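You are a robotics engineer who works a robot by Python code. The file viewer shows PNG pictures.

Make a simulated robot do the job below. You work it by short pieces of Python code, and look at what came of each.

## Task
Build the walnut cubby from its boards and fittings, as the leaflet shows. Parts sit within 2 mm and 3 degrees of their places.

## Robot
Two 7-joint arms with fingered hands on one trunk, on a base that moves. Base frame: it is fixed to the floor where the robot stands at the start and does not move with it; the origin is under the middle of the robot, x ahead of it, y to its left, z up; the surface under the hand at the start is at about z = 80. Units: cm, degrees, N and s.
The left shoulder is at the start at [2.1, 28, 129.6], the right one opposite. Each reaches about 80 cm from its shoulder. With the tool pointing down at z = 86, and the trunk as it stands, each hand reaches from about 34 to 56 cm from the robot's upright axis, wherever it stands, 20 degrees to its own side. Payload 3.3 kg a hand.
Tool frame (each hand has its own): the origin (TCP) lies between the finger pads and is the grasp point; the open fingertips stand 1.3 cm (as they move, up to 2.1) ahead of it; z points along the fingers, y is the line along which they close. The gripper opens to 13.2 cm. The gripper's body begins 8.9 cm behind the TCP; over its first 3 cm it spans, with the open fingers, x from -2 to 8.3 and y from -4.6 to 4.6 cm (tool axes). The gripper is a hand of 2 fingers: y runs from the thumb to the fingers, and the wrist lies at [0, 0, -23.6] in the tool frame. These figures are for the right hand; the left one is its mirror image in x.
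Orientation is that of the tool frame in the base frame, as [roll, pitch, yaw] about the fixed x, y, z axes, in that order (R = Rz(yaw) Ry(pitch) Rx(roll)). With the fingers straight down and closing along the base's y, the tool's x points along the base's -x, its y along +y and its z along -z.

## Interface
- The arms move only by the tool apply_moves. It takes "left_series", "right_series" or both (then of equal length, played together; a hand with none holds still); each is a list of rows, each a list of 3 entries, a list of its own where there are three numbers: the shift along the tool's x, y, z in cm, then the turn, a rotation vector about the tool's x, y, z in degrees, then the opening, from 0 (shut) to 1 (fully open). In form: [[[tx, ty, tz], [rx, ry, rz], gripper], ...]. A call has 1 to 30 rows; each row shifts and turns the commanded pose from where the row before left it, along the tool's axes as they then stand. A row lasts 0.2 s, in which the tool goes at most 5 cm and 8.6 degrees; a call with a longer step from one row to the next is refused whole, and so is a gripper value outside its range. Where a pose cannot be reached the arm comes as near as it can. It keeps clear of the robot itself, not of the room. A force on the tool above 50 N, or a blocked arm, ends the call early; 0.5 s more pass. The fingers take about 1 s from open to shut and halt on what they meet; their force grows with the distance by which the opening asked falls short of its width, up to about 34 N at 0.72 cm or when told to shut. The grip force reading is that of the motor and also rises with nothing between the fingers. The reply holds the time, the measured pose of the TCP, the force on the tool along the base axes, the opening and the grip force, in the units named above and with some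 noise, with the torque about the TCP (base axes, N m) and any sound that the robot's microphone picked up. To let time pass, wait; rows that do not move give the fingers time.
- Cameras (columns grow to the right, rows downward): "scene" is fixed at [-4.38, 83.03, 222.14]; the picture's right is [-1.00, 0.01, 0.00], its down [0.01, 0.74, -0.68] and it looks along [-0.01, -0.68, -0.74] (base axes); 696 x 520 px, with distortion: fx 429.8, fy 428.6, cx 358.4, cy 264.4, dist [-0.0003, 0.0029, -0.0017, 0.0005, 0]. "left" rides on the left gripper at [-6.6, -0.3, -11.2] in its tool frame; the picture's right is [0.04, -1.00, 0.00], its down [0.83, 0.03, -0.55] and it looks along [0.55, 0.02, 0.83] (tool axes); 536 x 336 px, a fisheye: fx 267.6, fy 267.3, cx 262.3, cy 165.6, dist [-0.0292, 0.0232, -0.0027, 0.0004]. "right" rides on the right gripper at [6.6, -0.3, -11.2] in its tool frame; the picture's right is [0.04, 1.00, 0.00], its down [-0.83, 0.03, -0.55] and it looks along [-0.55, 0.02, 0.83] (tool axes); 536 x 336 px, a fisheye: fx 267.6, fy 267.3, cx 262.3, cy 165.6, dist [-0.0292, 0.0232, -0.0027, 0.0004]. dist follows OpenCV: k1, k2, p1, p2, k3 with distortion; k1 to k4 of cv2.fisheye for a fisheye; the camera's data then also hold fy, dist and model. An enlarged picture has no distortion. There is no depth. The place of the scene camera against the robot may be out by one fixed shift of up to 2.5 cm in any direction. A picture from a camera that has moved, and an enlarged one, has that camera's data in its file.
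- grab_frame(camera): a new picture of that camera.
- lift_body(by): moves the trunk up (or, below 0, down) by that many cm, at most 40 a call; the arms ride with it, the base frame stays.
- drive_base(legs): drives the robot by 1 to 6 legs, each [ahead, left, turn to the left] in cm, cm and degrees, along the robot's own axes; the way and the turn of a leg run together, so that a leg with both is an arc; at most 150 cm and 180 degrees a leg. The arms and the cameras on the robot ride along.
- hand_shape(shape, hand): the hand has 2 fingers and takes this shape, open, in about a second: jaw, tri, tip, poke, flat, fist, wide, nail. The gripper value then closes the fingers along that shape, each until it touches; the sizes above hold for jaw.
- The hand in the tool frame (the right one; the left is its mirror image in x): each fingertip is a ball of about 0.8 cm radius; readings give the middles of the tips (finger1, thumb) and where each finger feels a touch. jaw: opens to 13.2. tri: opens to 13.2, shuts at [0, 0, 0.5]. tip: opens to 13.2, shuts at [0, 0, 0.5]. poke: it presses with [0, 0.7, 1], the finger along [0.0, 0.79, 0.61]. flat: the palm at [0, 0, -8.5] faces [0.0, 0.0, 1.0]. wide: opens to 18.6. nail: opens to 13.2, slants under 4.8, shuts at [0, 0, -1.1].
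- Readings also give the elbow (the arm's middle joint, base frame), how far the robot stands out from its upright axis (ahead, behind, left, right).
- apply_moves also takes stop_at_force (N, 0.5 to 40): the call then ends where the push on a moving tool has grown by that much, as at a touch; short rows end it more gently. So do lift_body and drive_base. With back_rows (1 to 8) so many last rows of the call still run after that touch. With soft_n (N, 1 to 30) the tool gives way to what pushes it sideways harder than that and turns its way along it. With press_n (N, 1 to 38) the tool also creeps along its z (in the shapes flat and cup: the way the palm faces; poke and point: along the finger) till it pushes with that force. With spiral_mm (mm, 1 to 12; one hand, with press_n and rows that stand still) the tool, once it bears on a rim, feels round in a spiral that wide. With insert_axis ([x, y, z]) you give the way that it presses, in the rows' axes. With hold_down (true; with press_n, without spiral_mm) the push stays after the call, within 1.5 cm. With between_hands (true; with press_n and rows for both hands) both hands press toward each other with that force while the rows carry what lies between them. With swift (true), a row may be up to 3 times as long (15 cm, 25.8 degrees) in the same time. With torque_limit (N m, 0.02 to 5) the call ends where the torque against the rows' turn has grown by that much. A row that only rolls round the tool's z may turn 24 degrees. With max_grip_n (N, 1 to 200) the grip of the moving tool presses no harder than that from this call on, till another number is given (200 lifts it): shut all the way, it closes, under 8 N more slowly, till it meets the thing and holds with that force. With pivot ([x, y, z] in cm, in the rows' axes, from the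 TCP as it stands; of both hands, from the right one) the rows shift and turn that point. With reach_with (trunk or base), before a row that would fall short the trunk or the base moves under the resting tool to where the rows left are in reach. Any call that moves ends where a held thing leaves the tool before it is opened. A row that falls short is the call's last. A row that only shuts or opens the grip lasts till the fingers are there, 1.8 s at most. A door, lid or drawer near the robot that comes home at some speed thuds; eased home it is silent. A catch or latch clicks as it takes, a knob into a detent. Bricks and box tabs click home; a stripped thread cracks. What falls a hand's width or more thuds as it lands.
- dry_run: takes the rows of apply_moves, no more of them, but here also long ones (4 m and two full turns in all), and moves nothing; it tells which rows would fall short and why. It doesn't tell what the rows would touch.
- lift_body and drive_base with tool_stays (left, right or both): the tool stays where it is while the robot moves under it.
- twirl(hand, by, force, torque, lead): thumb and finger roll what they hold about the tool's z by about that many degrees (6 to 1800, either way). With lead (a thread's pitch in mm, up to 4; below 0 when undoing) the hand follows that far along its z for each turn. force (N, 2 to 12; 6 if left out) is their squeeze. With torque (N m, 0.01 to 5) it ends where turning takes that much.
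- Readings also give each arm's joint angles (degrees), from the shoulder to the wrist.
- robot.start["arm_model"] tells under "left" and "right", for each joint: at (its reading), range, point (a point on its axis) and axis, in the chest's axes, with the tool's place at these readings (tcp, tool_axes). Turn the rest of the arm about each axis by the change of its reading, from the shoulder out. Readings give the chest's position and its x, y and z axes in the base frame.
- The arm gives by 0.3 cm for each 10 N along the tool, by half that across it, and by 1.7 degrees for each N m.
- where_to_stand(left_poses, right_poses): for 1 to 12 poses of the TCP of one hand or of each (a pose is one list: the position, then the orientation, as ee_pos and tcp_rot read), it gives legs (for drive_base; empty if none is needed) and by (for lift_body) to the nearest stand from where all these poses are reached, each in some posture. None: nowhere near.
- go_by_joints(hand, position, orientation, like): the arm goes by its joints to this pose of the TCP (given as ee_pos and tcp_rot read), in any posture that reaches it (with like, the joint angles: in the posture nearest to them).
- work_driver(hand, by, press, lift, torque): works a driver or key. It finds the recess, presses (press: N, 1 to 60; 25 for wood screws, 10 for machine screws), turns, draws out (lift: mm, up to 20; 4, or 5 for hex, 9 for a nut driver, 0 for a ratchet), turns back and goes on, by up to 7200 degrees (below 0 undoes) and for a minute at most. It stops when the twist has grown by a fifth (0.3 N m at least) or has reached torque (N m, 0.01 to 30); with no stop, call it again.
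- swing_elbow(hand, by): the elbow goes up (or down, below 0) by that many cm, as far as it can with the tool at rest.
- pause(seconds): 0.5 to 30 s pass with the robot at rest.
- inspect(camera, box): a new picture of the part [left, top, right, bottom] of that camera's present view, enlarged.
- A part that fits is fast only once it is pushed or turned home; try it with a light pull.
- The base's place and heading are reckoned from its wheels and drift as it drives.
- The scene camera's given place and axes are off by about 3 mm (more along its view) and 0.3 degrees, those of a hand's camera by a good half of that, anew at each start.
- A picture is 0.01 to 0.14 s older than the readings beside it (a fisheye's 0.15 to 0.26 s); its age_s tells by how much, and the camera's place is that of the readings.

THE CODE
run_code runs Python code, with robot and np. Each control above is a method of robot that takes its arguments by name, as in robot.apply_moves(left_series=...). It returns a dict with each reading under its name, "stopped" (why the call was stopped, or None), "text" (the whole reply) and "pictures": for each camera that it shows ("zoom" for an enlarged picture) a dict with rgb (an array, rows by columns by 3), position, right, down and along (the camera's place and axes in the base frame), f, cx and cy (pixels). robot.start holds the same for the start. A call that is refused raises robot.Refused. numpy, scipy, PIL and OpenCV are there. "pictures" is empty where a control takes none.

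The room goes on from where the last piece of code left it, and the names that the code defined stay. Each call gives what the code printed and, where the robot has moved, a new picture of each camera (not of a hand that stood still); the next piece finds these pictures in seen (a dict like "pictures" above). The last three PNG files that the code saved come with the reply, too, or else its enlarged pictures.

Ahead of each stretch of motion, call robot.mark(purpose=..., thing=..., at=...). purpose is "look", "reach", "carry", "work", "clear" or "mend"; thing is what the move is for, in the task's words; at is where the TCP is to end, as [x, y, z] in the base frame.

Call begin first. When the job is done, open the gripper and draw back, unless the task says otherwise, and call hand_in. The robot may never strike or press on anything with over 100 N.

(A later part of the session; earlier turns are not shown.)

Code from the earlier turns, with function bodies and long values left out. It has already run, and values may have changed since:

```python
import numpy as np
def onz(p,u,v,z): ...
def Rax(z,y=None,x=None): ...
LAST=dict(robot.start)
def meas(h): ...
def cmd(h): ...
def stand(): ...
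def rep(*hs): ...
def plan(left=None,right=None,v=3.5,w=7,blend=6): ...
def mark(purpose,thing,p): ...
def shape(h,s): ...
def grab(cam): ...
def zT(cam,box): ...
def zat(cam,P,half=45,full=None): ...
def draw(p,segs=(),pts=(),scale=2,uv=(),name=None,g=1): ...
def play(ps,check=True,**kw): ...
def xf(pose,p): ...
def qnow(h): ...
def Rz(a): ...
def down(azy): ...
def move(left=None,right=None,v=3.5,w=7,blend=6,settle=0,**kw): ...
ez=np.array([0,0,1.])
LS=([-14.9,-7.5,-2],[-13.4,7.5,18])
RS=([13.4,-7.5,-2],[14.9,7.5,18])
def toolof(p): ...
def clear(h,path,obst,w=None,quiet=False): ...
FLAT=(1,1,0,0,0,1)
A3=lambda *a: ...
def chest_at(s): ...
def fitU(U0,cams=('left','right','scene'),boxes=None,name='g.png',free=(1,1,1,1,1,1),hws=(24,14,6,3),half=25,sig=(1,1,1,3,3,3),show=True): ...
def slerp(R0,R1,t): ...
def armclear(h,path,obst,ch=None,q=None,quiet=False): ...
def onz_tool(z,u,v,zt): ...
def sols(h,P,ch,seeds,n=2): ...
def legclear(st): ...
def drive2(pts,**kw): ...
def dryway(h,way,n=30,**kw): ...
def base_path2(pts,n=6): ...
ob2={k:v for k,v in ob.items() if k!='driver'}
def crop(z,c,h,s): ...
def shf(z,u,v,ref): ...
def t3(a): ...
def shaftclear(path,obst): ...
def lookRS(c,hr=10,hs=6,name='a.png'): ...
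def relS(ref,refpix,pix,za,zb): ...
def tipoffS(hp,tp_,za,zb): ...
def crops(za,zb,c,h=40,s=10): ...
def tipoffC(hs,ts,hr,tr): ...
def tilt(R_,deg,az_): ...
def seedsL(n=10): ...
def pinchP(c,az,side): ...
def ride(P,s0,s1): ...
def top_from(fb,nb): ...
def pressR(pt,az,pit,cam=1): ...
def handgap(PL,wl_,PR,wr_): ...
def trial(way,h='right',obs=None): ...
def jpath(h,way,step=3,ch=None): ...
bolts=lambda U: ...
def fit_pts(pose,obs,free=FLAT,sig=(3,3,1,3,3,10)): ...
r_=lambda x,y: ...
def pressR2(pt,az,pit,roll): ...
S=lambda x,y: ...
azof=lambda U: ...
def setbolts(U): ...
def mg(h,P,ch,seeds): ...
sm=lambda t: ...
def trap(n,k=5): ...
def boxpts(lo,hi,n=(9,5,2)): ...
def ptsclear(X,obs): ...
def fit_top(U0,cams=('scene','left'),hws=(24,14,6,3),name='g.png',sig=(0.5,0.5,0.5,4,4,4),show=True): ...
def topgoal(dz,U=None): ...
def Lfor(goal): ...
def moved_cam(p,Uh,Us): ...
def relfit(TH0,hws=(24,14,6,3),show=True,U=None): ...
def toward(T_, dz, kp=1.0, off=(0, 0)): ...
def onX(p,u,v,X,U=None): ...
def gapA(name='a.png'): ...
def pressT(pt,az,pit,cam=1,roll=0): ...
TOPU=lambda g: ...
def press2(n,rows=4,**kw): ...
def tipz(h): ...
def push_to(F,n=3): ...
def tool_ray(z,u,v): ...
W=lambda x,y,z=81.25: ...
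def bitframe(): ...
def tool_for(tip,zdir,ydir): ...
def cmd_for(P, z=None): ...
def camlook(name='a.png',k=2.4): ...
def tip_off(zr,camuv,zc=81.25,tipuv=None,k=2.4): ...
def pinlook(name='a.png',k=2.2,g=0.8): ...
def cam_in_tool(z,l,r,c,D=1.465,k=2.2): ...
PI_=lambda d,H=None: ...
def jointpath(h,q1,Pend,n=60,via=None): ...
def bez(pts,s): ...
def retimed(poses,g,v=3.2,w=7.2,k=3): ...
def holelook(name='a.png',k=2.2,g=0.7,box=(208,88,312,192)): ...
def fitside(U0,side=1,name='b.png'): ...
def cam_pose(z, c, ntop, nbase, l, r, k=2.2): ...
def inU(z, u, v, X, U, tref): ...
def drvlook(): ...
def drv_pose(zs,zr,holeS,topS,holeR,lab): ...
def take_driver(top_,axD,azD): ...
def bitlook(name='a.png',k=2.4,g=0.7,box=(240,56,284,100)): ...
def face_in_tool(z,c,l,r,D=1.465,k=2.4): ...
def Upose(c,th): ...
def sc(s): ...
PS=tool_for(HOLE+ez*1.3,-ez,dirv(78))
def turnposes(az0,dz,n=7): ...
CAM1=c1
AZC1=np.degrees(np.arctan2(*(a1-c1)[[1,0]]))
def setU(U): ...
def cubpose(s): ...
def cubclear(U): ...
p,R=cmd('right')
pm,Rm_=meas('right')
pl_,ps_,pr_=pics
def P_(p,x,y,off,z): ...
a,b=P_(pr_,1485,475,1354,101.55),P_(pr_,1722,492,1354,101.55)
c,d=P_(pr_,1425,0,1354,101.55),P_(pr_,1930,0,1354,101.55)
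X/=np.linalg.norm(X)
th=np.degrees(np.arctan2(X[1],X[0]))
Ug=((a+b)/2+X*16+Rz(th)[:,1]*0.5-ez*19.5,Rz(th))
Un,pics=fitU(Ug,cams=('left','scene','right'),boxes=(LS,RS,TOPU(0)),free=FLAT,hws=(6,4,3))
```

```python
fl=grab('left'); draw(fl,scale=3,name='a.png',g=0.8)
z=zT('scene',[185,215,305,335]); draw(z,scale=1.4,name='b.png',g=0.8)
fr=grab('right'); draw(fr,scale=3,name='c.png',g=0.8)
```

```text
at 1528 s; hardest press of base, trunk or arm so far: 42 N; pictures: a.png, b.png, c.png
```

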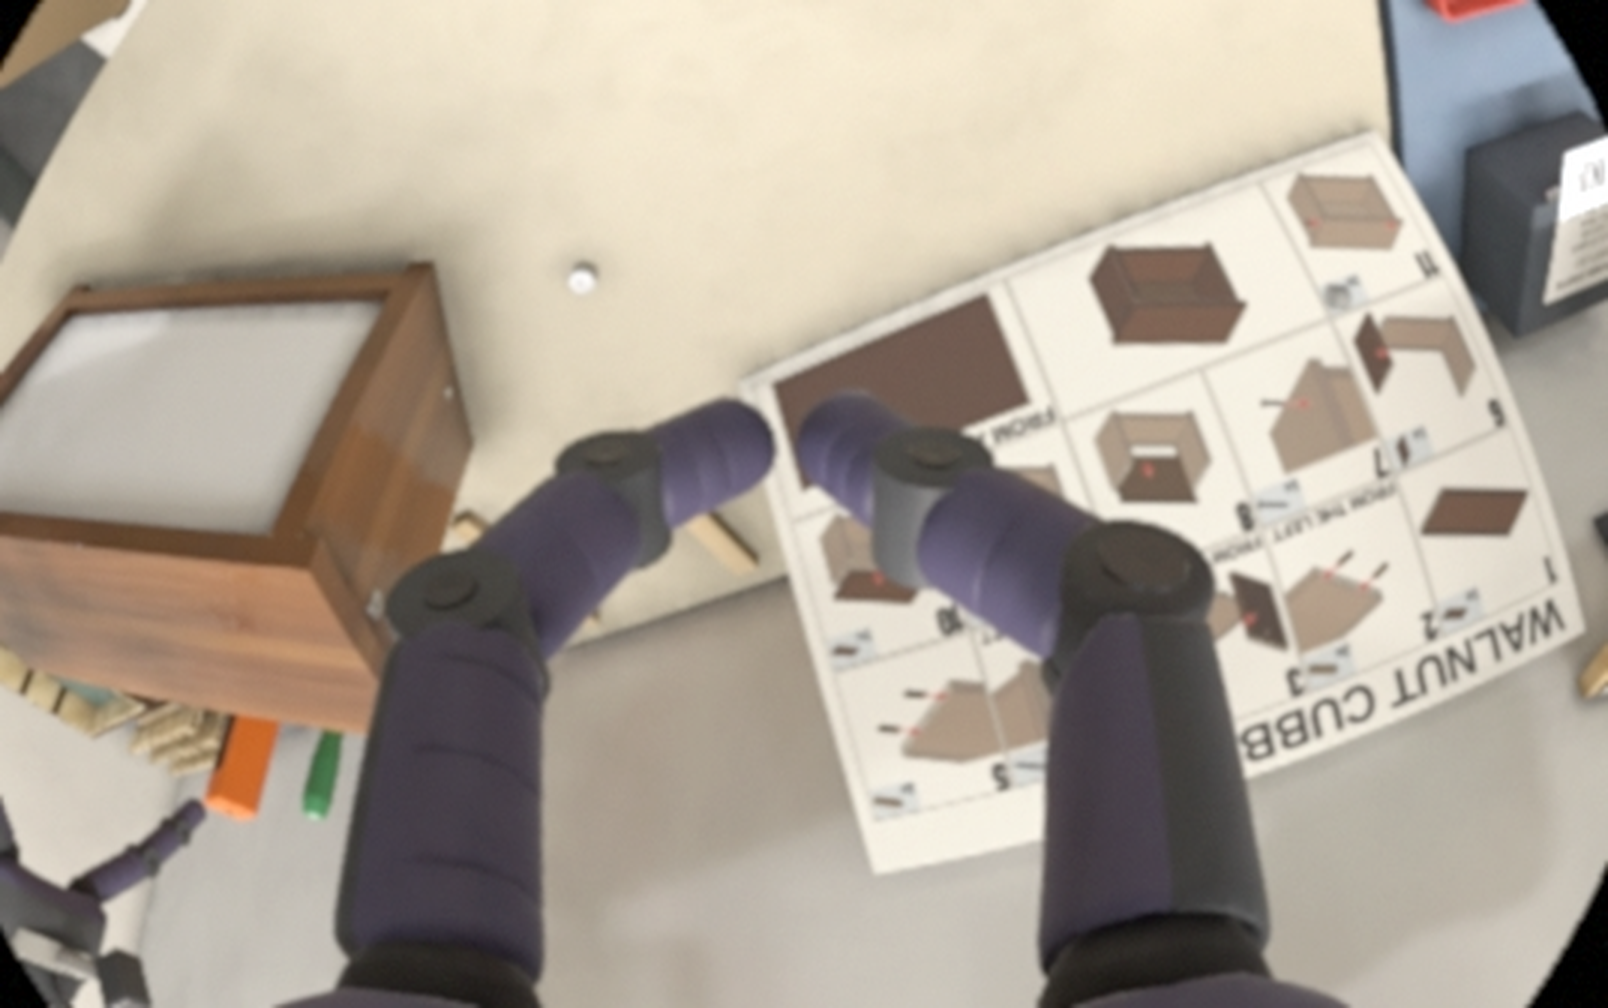

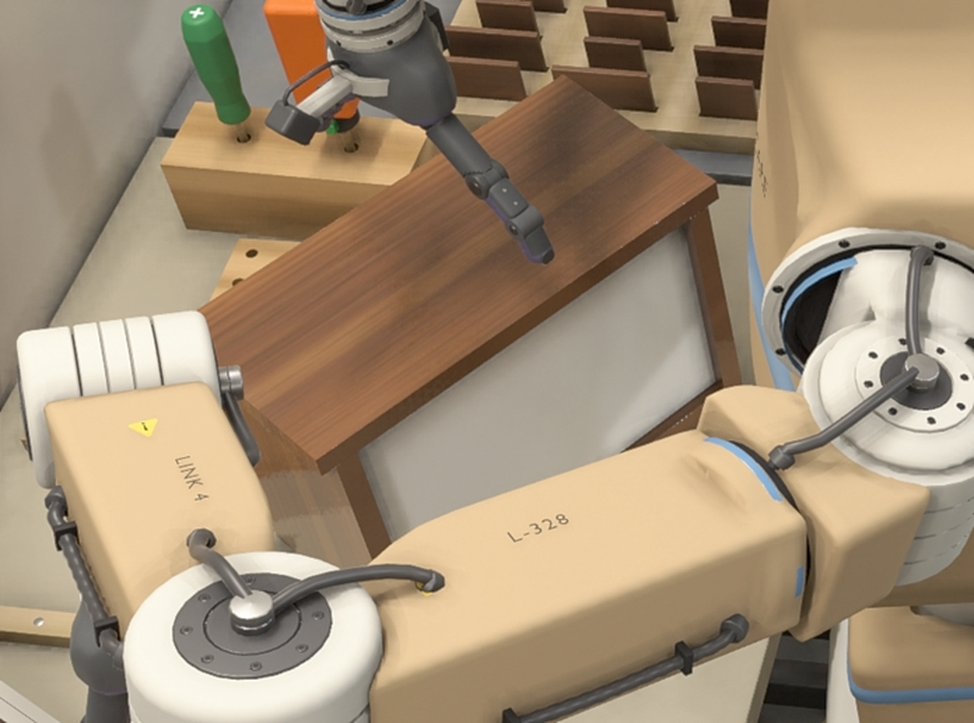

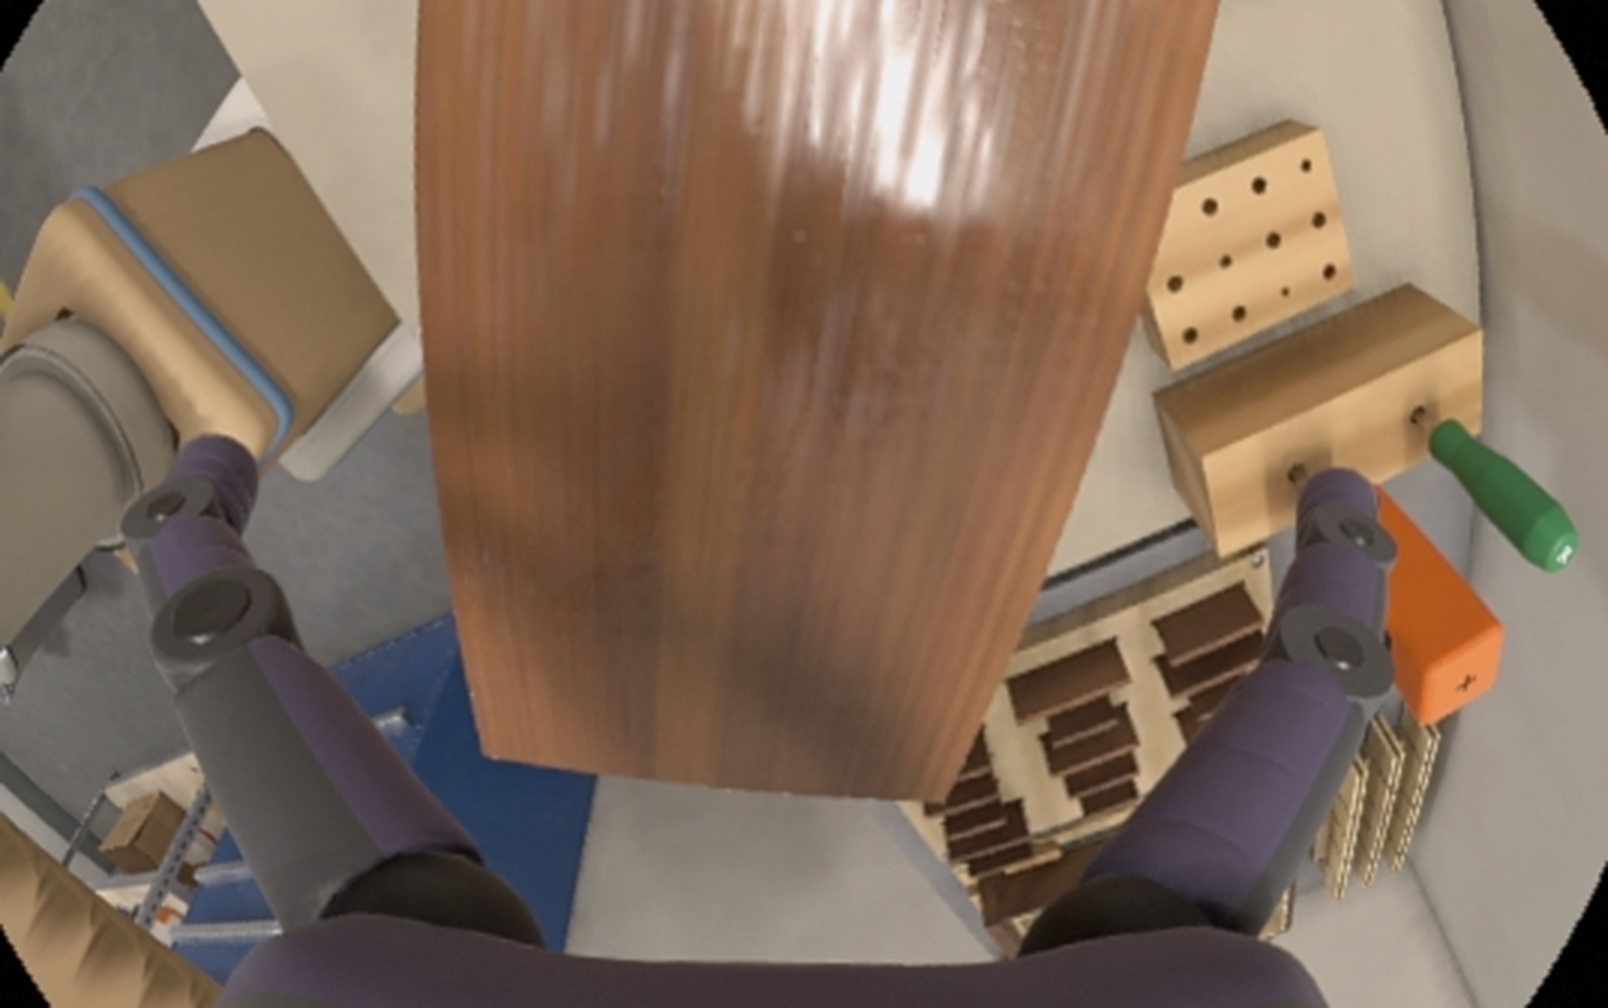

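```python
S=[onz(z,x/1.4,y/1.4,101.55) for x,y in((566,74),(717,183),(321,460))]
Rr=[onz(fr,x/3,y/3,101.55) for x,y in((483,755),(946,800))]
L=[onz(fl,431/3,262/3,80.05),onz(fl,472/3,445/3,80.05),onz(fl,311/3,568/3,101.55)]
print(S,np.linalg.norm(S[0]-S[1]),np.linalg.norm(S[2]-S[1]),np.degrees(np.arctan2(*(S[2]-S[1])[[1,0]])))
print(Rr,np.linalg.norm(Rr[0]-Rr[1])); print(L,np.linalg.norm(L[0]-L[1]))
```

```text
[array([ 44.23, -43.66, 101.55]), array([ 31.25, -34.33, 101.55]), array([ 49.42,  -8.34, 101.55])] 15.985796280578661 31.707353307929594 55.03437325370784
[array([ 30.8 , -34.57, 101.55]), array([ 44.2 , -43.81, 101.55])] 16.271739376183774
[array([48.83, -9.19, 80.05]), array([ 61.09, -17.69,  80.05]), array([ 49.5 ,  -7.81, 101.55])] 14.921430616496815
at 1528 s; hardest press of base, trunk or arm so far: 42 N; pictures: none, as the robot has not moved
```

```python
Ug=fit_pts((A3(46.1,-25.7,82.05),Rz(55.2)),[(z,[-16,-8.5,19.5],(566/1.4,74/1.4)),(z,[-16,7.5,19.5],(717/1.4,183/1.4)),(z,[16,7.5,19.5],(321/1.4,460/1.4)),(fr,[-16,7.5,19.5],(483/3,755/3)),(fr,[-16,-8.5,19.5],(946/3,800/3)),(fl,[14.9,7.5,-2],(431/3,262/3)),(fl,[14.9,-7.5,-2],(472/3,445/3))])
UC,pics=fitU(Ug,cams=('left','scene','right'),boxes=(LS,RS,TOPU(0)),free=FLAT,hws=(5,3))
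TH=np.degrees(np.arctan2(UC[1][1,0],UC[1][0,0])); print(UC[0],TH); setU(UC)
X=UC[1][:,0]; holeB=xf(UC,[-14.9,-1,15.6]); print(holeB)
Rp=down(AZC1+270); Ppick=(A3(CAM1[0],CAM1[1],80.55)+Rp[:,1]*0.19,Rp)
Pins=(holeB-X*1.0,Rax(X,x=ez)); Plock=tool_for(holeB-X*0.5,X,ez); Phold=pressT(xf(UC,[13,-1,19.5]),TH-90,70)
for st in[(10,-4,15,122),(10,-4,15,126),(10,-2,20,124),(10,0,12,126),(10,-7,22,122),(10,2,10,130)]:
    ch=chest_at(st); print(st,legclear(st))
    s=sols('right',Ppick,ch,[[90,20,-125,70,-60,20,-50]],1); print('  pick',s)
    if s: armclear('right',[Ppick],ob2,ch,s[0][0])
    print('  ins',sols('right',Pins,ch,[[-19,67,-71,85,66,56,137],[20,50,-71,85,40,56,137]],1),'lock',sols('right',Plock,ch,[[-19,67,-71,85,66,56,50]],1))
    print('  drv',sols('right',PS,ch,[[100,30,-131,51,-66,29,37]],1),sols('right',(PS[0]-ez*7.5,PS[1]),ch,[[100,30,-131,51,-66,29,37]],1),'hold',sols('left',Phold,ch,[qnow('left')],1))
clear('right',[Ppick+(0.19,)],ob2)
```

```text
d [ 0.3   0.02  0.    0.    0.   -0.22] res [ 0.5  0.   2.  -0.9 -0.5  0.6  2.1 -1.8 -0.9 -1.   0.  -0.2 -0.4  0.3]
fit: d [0.16 0.14 0.   0.   0.   0.03] inliers 353/364
[ 46.56 -25.54  82.05] 55.00594710552787
[ 38.84 -38.32  97.65]
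(10, -4, 15, 122) 12.6
  pick [([87, -3, -119, 59, -63, 12, -100], 20, 13)]
right arm {'A': (4.7, 0), 'panel': (5.7, 0), 'top': (3.6, 0)}
  ins [] lock [([-60, 35, 30, 70, 77, 109, 113], 6, 24)]
  drv [([116, 40, -147, 36, -83, 43, 7], 0, 25)] [([108, 46, -138, 45, -73, 33, 16], 9, 27)] hold []
(10, -4, 15, 126) 12.6
  pick [([78, -5, -113, 47, -66, 6, -110], 18, 12)]
right arm {'A': (4.7, 0), 'panel': (5.7, 0), 'top': (3.6, 0)}
  ins [([-61, 72, -30, 90, 80, 55, 165], 4, 26)] lock [([-57, 37, 21, 62, 67, 107, 97], 8, 24)]
  drv [([112, 45, -139, 41, -79, 35, 12], 5, 26)] [([101, 47, -133, 43, -70, 30, 17], 14, 27)] hold []
(10, -2, 20, 124) 10.6
  pick [([88, 7, -123, 73, -57, 7, -92], 24, 16)]
right arm {'A': (4.7, 0), 'panel': (5.7, 0), 'top': (3.6, 0)}
  ins [] lock [([-62, 31, 35, 61, 54, 113, 90], 2, 23)]
  drv [] [([108, 59, -132, 49, -75, 24, 12], 9, 30)] hold []
(10, 0, 12, 126) 9.0
  pick [([81, -2, -118, 55, -62, 7, -108], 21, 13)]
right arm {'A': (4.7, 0), 'panel': (5.7, 0), 'top': (3.6, 0)}
  ins [] lock [([-56, 45, 21, 56, 44, 106, 76], 9, 27)]
  drv [] [] hold []
(10, -7, 22, 122) 15.2
  pick [([90, 1, -124, 67, -58, 12, -89], 23, 14)]
right arm {'A': (4.7, 0), 'panel': (5.7, 0), 'top': (3.6, 0)}
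  ins [] lock []
  drv [] [([118, 63, -134, 65, -77, 19, 25], 7, 31)] hold []
(10, 2, 10, 130) 7.3
  pick [([71, -4, -108, 40, -65, -1, -124], 19, 11)]
right arm {'A': (4.7, 0), 'panel': (5.7, 0), 'top': (3.6, 0)}
  ins [([-42, 55, 19, 66, -62, 78, 82], 22, 30)] lock [([-46, 57, 3, 42, -1, 109, 28], 6, 30)]
  drv [] [] hold []
right {'table': (-0.8, 0, [0.0, 2.1, 0.5]), 'bot': (5.8, 0, [0.0, 4.5, -4.5]), 'A': (3.9, 0, [0.0, 4.5, -4.5]), 'panel': (5.2, 0, [0.0, 4.5, -4.5]), 'top': (3.2, 0, [0.0, 0.0, -19.0])}
at 1528 s; hardest press of base, trunk or arm so far: 42 N; pictures: g.png
```

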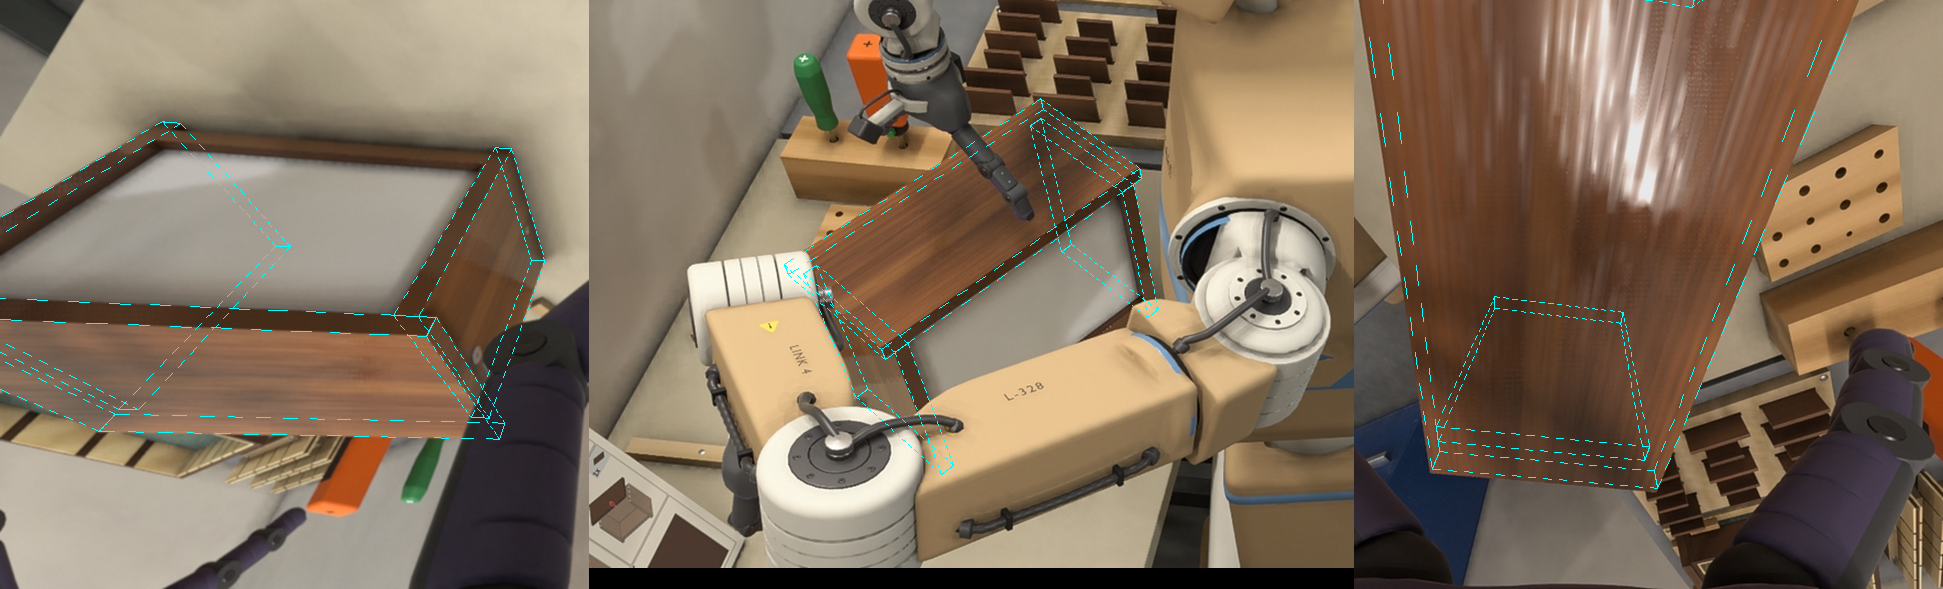

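```python
for st in[(9.5,-7,15,124),(9.5,-7,15,128),(9.5,-4,10,126),(9.5,-4,15,130),(9.5,-2,15,133),(9.5,2,12,133.5),(9.5,-10,15,122)]:
    ch=chest_at(st); s=sols('right',Ppick,ch,[[90,20,-125,70,-60,20,-50]],1); print(st,legclear(st),'pick',s)
sdH=[[96,-3,-104,74,-66,0,41],[70,-3,-104,50,-66,0,41]]
for st in[(9.6,-15.5,10.2,133.5),(9.6,-18,6,133.5),(9.6,-20,6,133.5),(9.6,-20,10,133.5),(9.6,-20,3,130),(9.6,-18,6,128),(9.6,-22,5,133.5)]:
    ch=chest_at(st); print(st,legclear(st))
    print('  ins',sols('right',Pins,ch,[[-19,67,-71,85,66,56,137]],1),'lock',sols('right',Plock,ch,[[-19,67,-71,85,66,56,50]],1))
    print('  drv',sols('right',PS,ch,[[100,30,-131,51,-66,29,37]],1),'hold',[sols('left',pressT(xf(UC,[13,-1,19.5]),TH-90,pit),ch,sdH,1) for pit in(75,60)])
```

```text
(9.5, -7, 15, 124) 15.5 pick [([83, -14, -125, 40, -61, 20, -105], 9, 10)]
(9.5, -7, 15, 128) 15.5 pick [([78, -19, -141, 33, -50, 29, -98], 4, 9)]
(9.5, -4, 10, 126) 13.3 pick [([82, -19, -140, 39, -50, 29, -99], 4, 10)]
(9.5, -4, 15, 130) 12.7 pick [([75, -12, -131, 37, -54, 18, -105], 11, 10)]
(9.5, -2, 15, 133) 10.9 pick [([71, -11, -133, 35, -50, 18, -107], 12, 10)]
(9.5, 2, 12, 133.5) 7.3 pick [([60, -6, -76, 19, -64, -24, -153], 17, 9)]
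(9.5, -10, 15, 122) 12.6 pick [([88, -22, -144, 40, -47, 37, -88], 1, 9)]
(9.6, -15.5, 10.2, 133.5) 6.3
  ins [([-24, 64, -55, 97, 46, 45, 134], 38, 18)] lock [([-47, 59, -36, 79, 63, 67, 54], 19, 25)]
  drv [([100, 30, -131, 50, -67, 30, 36], 16, 22)] hold [[([95, -23, -106, 46, -66, 9, 27], 0, 9)], [([83, -5, -89, 76, -64, -24, 29], 18, 13)]]
(9.6, -18, 6, 133.5) 2.8
  ins [([-18, 62, -55, 101, 33, 41, 128], 43, 16)] lock [([-37, 65, -48, 87, 55, 60, 45], 29, 23)]
  drv [([96, 15, -135, 32, -69, 39, 32], 12, 18)] hold [[([93, -9, -99, 63, -70, -1, 32], 14, 12)], [([92, 4, -102, 89, -56, -19, 41], 27, 14)]]
(9.6, -20, 6, 133.5) 0.8
  ins [([-8, 62, -70, 102, 40, 37, 128], 42, 15)] lock [([-33, 66, -54, 91, 54, 56, 41], 30, 21)]
  drv [([96, 13, -133, 33, -69, 38, 34], 14, 18)] hold [[([97, -6, -105, 69, -65, 3, 36], 17, 13)], [([96, 6, -108, 93, -51, -17, 43], 29, 15)]]
(9.6, -20, 10, 133.5) 1.9
  ins [([-17, 62, -63, 103, 43, 38, 127], 41, 15)] lock [([-42, 63, -48, 90, 58, 58, 42], 24, 21)]
  drv [([101, 25, -131, 52, -66, 29, 43], 16, 21)] hold [[([93, -12, -99, 58, -70, 1, 26], 11, 11)], [([91, 3, -101, 86, -55, -17, 35], 26, 14)]]
(9.6, -20, 3, 130) 0.0
  ins [([13, 68, -93, 109, 46, 31, 131], 35, 12)] lock [([-32, 74, -55, 101, 52, 52, 39], 32, 19)]
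  drv [] hold [[([107, -2, -112, 79, -60, 10, 46], 21, 13)], [([104, 9, -110, 99, -52, -13, 51], 32, 15)]]
(9.6, -18, 6, 128) 2.8
  ins [([10, 74, -95, 113, 52, 32, 132], 31, 13)] lock [([-43, 77, -51, 101, 65, 53, 46], 19, 20)]
  drv [([102, 14, -137, 31, -75, 43, 28], 9, 18)] hold [[([103, -9, -102, 66, -70, 9, 37], 14, 11)], [([103, 3, -104, 92, -56, -10, 48], 26, 14)]]
(9.6, -22, 5, 133.5) -1.4
  ins [([0, 60, -78, 103, 41, 33, 127], 41, 14)] lock [([-32, 66, -53, 95, 47, 54, 34], 34, 19)]
  drv [([94, 6, -138, 26, -69, 43, 35], 9, 16)] hold [[([100, -1, -111, 76, -60, 5, 40], 22, 14)], [([96, 11, -108, 97, -51, -17, 42], 33, 15)]]
at 1528 s; hardest press of base, trunk or arm so far: 42 N; pictures: none, as the robot has not moved
```

```python
ST0=stand(); STP=(9.5,-0.5,18)
print(sols('right',Ppick,chest_at(STP+(133.5,)),[[90,20,-125,70,-60,20,-50]],1),[legclear(s) for s in base_path2([STP])],np.round(base_path2([STP]),1).tolist())
mark('reach','cam lock',Ppick[0]+ez*25)
r=shape('right','nail'); r=drive2([STP]); rep('right'); rep('left')
Uh,pics=fitU(UC,cams=('left','right'),boxes=(LS,RS,TOPU(0)),free=FLAT,hws=(14,8,5,3))
print(Uh[0],np.degrees(np.arctan2(Uh[1][1,0],Uh[1][0,0])))
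```

```text
[([67, 1, -110, 42, -60, -1, -118], 24, 12)] [np.float64(9.6), np.float64(12.8), np.float64(15.1), np.float64(12.1), np.float64(9.4)] [[9.7, -12.5, 11.8], [9.8, -9.5, 13.3], [9.8, -6.5, 14.9], [9.7, -3.5, 16.4], [9.5, -0.5, 18.0]]
>> hardest press of base, trunk or arm so far: 42 N
>> hardest press of base, trunk or arm so far: 42 N
R p [ 48.07  -5.99 106.2 ] z [-0.008, 0.003, -1.0] y [0.929, -0.37, -0.009] | lag [0. 0. 0.] [0. 0. 0.] | F [ 0.4  0.3 -0.7] M [ 0.02 -0.03  0.  ] open 13.15 grip 0.0 q [ 121   17 -124  114  -56   17 -136]
t 1530.0 stand [  9.81  -0.26  18.31 133.31] stopped None
L p [ 42.67  34.02 108.99] z [0.252, -0.073, -0.965] y [-0.33, -0.944, -0.015] | lag [0. 0. 0.] [0. 0. 0.] | F [ 0.8 -0.9  0. ] M [ 0.02 -0.01  0.01] open 0.2 grip 0.1 q [ 109   40 -104  113  -71    3   36]
t 1530.0 stand [  9.81  -0.26  18.31 133.31] stopped None
fit: d [ 0.01 -0.05  0.    0.    0.    0.26] inliers 358/358
[ 46.58 -25.59  82.05] 55.26376185715915
at 1530 s; hardest press of base, trunk or arm so far: 42 N; pictures: scene, right, left, g.png
```

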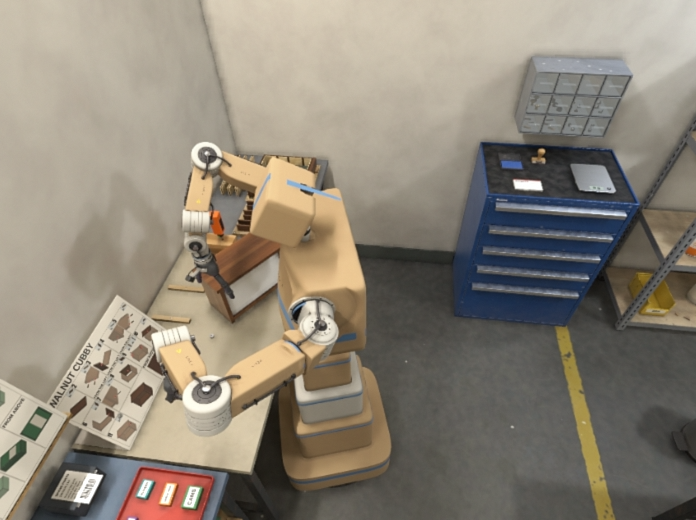

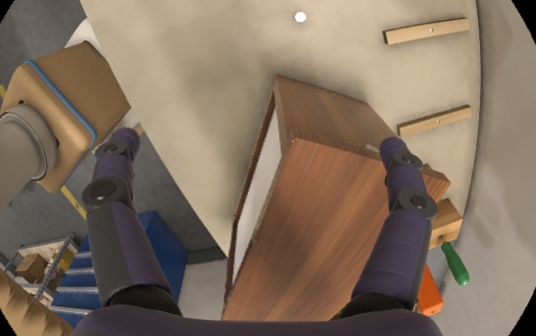

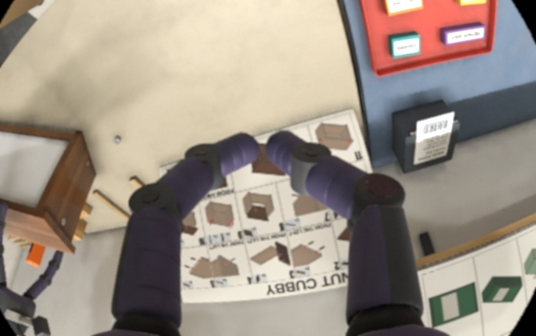

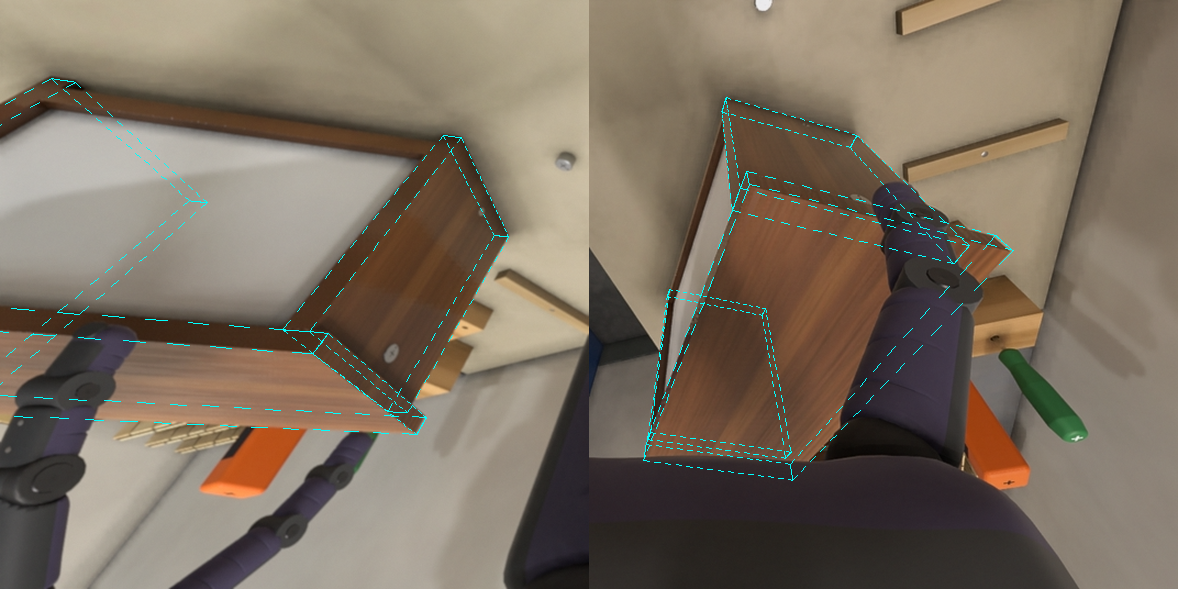

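```python
z=zat('right',[CAM1],14); draw(z,scale=1.5,name='b.png',g=0.8)
PA=(Ppick[0]+ez*2.6,Rp)
p,R=cmd('right')
way=[(A3(53.5,0.5,104),slerp(R,Rp,0.6),0.45),(A3(54.6,-0.8,93),Rp,0.22),(PA[0]+ez*3,Rp,0.19),PA+(0.19,)]
print(trial(way)); ps=plan(right=way,blend=4)['right']; print(armclear('right',ps,ob2)); print(dryway('right',way+[Ppick]))
```

```text
(15, 'every row is in reach', {'table': (1.7, 14)})
right arm {'A': (4.8, 14), 'panel': (5.7, 14), 'top': (3.6, 14)}
{'manual': (41.6, 14), 'stand': (42.2, 14), 'holder': (32.6, 14), 'table': (17.2, 14), 'bot': (17.1, 14), 'B': (26.3, 14), 'A': (4.8, 14), 'panel': (5.7, 14), 'leaflet': (17.5, 14), 'driver': (35.0, 14), 'top': (3.6, 14), 'rack': (47.8, 14)}
(16, 'every row is in reach')
at 1530 s; hardest press of base, trunk or arm so far: 42 N; pictures: scene, b.png
```

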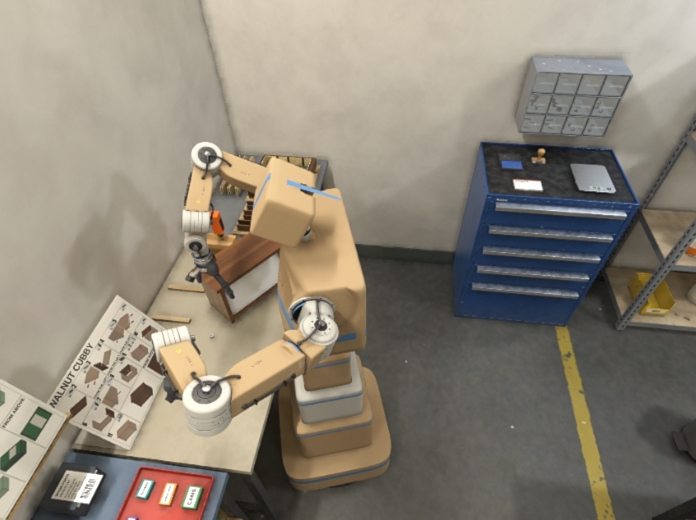

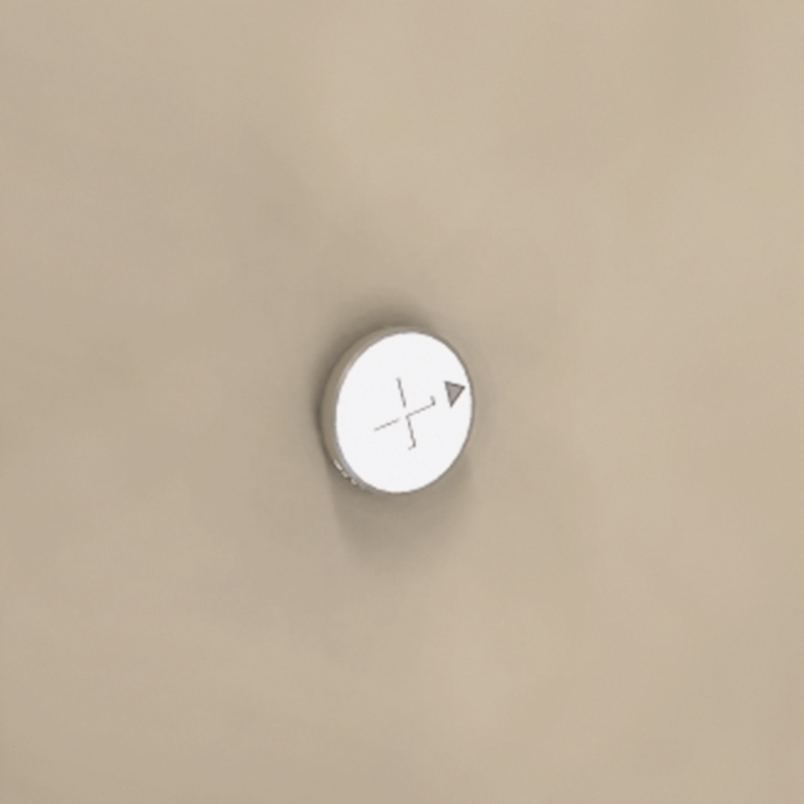

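```python
c1=onz(z,405/1.5,412/1.5,81.15); a1=onz(z,465/1.5,388/1.5,81.15); az=np.degrees(np.arctan2(*(a1-c1)[[1,0]])); print(c1,az)
CAM1=c1; AZC1=(az+AZC1)/2; Rp=down(AZC1+270); Ppick=(A3(CAM1[0],CAM1[1],80.55)+Rp[:,1]*0.19,Rp); PA=(Ppick[0]+ez*2.6,Rp)
way=[(A3(53.5,0.5,104),slerp(R,Rp,0.6),0.45),(A3(54.6,-0.8,93),Rp,0.22),(PA[0]+ez*3,Rp,0.19),PA+(0.19,)]
mark('reach','cam lock',Ppick[0]); r=move(right=way,blend=4,settle=1); rep('right'); print(LAST['right_fingertips'])
z=holelook(box=(208,78,312,182))
```

```text
[54.58 -2.07 81.15] -0.18242932166027825
>> hardest press of base, trunk or arm so far: 42 N
R p [54.53 -1.9  83.16] z [0.002, -0.003, -1.0] y [0.004, -1.0, 0.003] | lag [-0.05  0.36  0.01] [-0.2 -0.1 -0.2] | F [-0.1 -0.  -0.2] M [ 0.01 -0.02  0.02] open 2.36 grip 0.2 q [  80    3 -128   62  -51    7  -97]
t 1533.9 stand [  9.82  -0.31  18.31 133.18] stopped None
[[0.03, 2.13, -1.04], [0.01, -2.14, -1.11]]
at 1534 s; hardest press of base, trunk or arm so far: 42 N; pictures: scene, right, left, a.png
```

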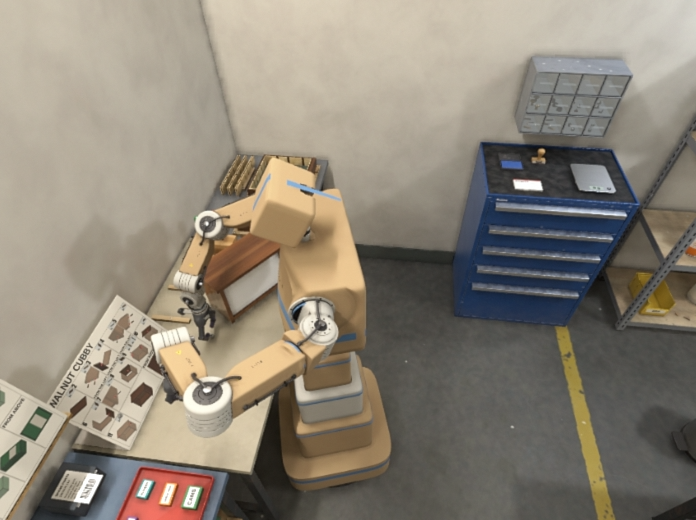

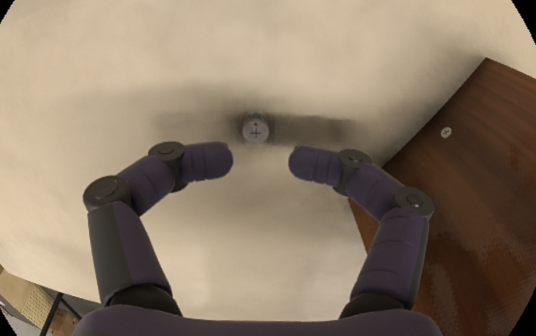

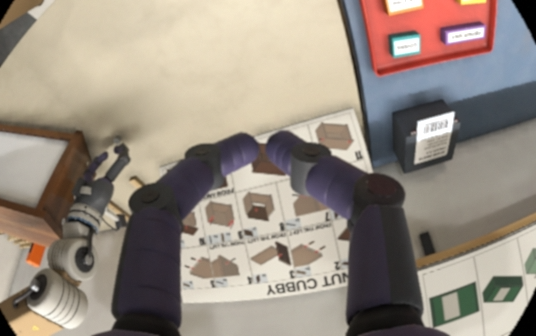

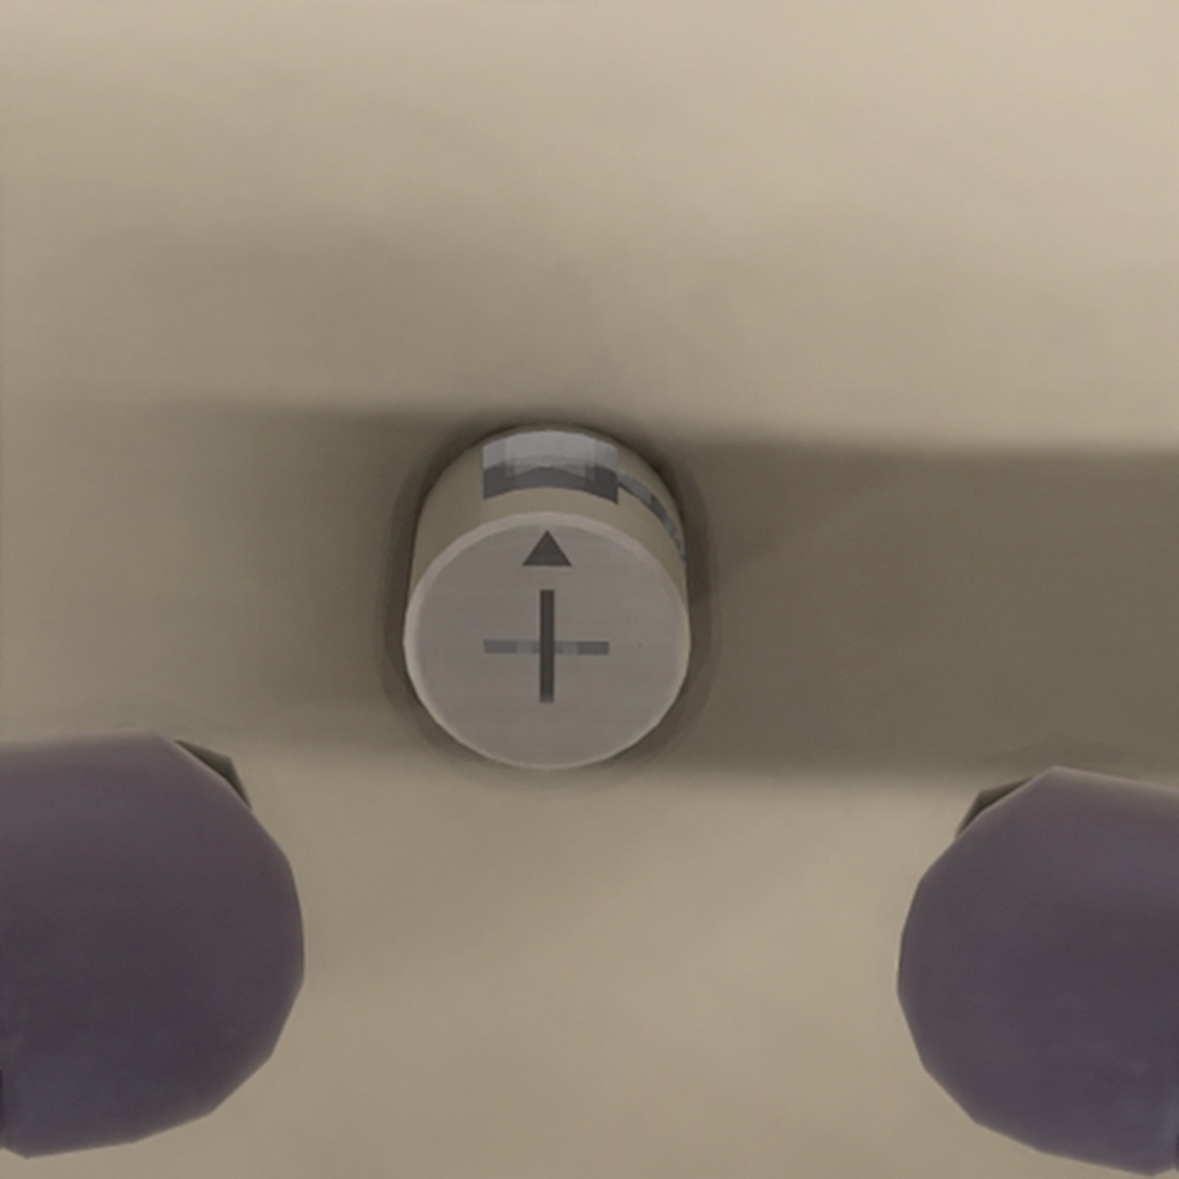

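```python
ct=cam_in_tool(z,(404,640),(690,640),(547,647)); T_=toolof(z); print(ct,xf(T_,ct),onz(z,547/2.2,647/2.2,81.15),T_[0],meas('right')[0],cmd('right')[0])
ca=onz(z,547/2.2,530/2.2,81.15)-onz(z,547/2.2,703/2.2,81.15); print(np.degrees(np.arctan2(ca[1],ca[0])), T_[1].T@ca)
```

```text
[-0.08 -0.34  1.88] [54.3  -1.73 81.35] [54.2  -1.73 81.15] [54.38 -2.06 83.23] [54.53 -1.9  83.16] [54.58 -2.26 83.15]
1.6919507494442994 [ 0.98 -0.02  0.  ]
at 1534 s; hardest press of base, trunk or arm so far: 42 N; pictures: none, as the robot has not moved
```

```python
Rp=down(271.2); pt=A3(54.28,-1.93,80.58)
mark('reach','cam lock',pt)
r=move(right=[(pt+ez*1.5,Rp),(pt,Rp)],v=0.45,blend=0.8,settle=1,stop_at_force=2); rep('right'); print(LAST['right_fingertips'])
z=pinlook()
```

```text
>> hardest press of base, trunk or arm so far: 42 N
R p [54.16 -1.49 80.6 ] z [-0.004, 0.002, -1.0] y [0.021, -1.0, -0.002] | lag [-0.12  0.44  0.02] [0.1 0.2 0. ] | F [ 0.2 -0.4 -0.3] M [ 0.   -0.01 -0.01] open 2.36 grip 0.1 q [  74    0 -126   53  -51    7 -103]
t 1536.1 stand [  9.82  -0.31  18.31 133.38] stopped None
[[0.03, 2.13, -1.04], [0.01, -2.14, -1.11]]
at 1536 s; hardest press of base, trunk or arm so far: 42 N; pictures: scene, right, a.png
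```

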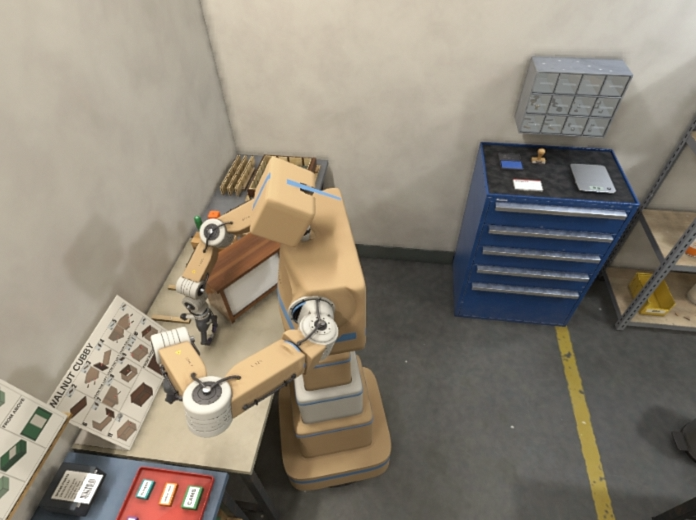

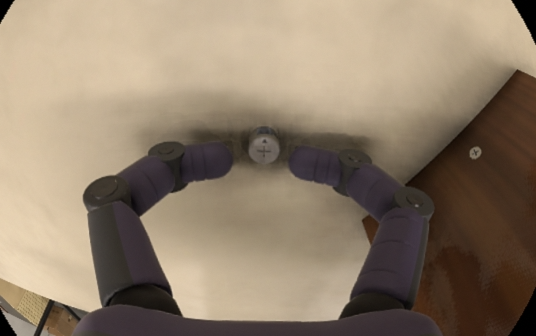

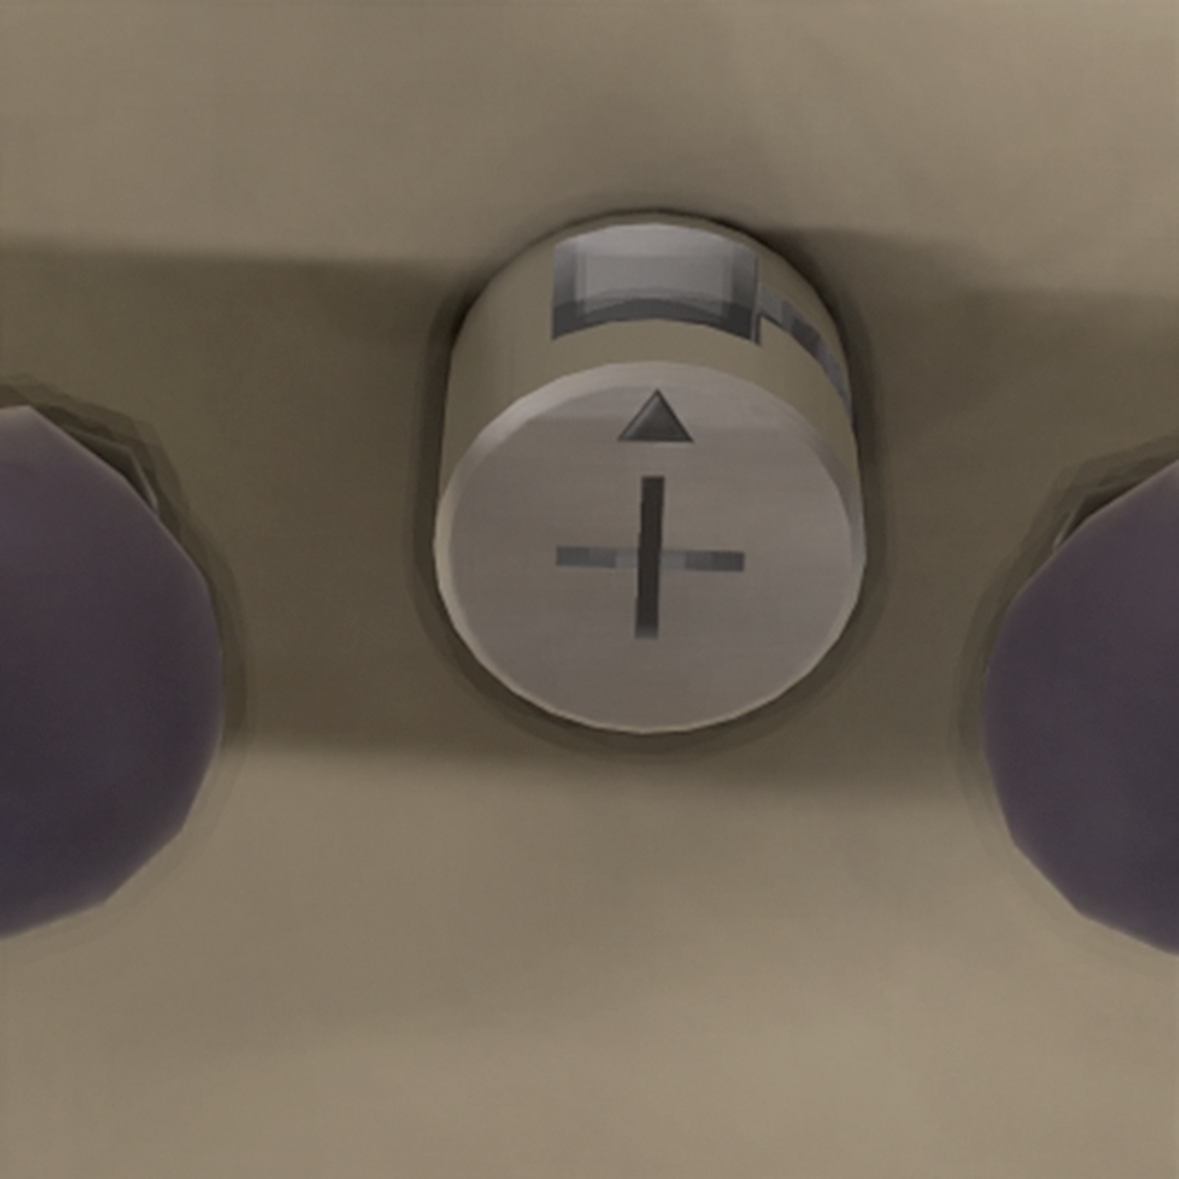

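```python
ct=cam_in_tool(z,(435,550),(865,560),(650,559)); print(ct, onz_tool(z,650/2.2,559/2.2,-0.57), onz_tool(z,603/2.2,707/2.2,-1.08))
```

```text
[ 0.25  0.09 -0.63] [ 0.22  0.09 -0.57] [-0.06 -0.06 -1.08]
at 1536 s; hardest press of base, trunk or arm so far: 42 N; pictures: none, as the robot has not moved
```

```python
p,R=cmd('right'); p=p+R@A3(0.24,0.25,0)
r=play({'right':[(p,R,0.19)]*2},check=False); z=pinlook()
```

```text
>> hardest press of base, trunk or arm so far: 42 N
at 1537 s; hardest press of base, trunk or arm so far: 42 N; pictures: scene, a.png
```

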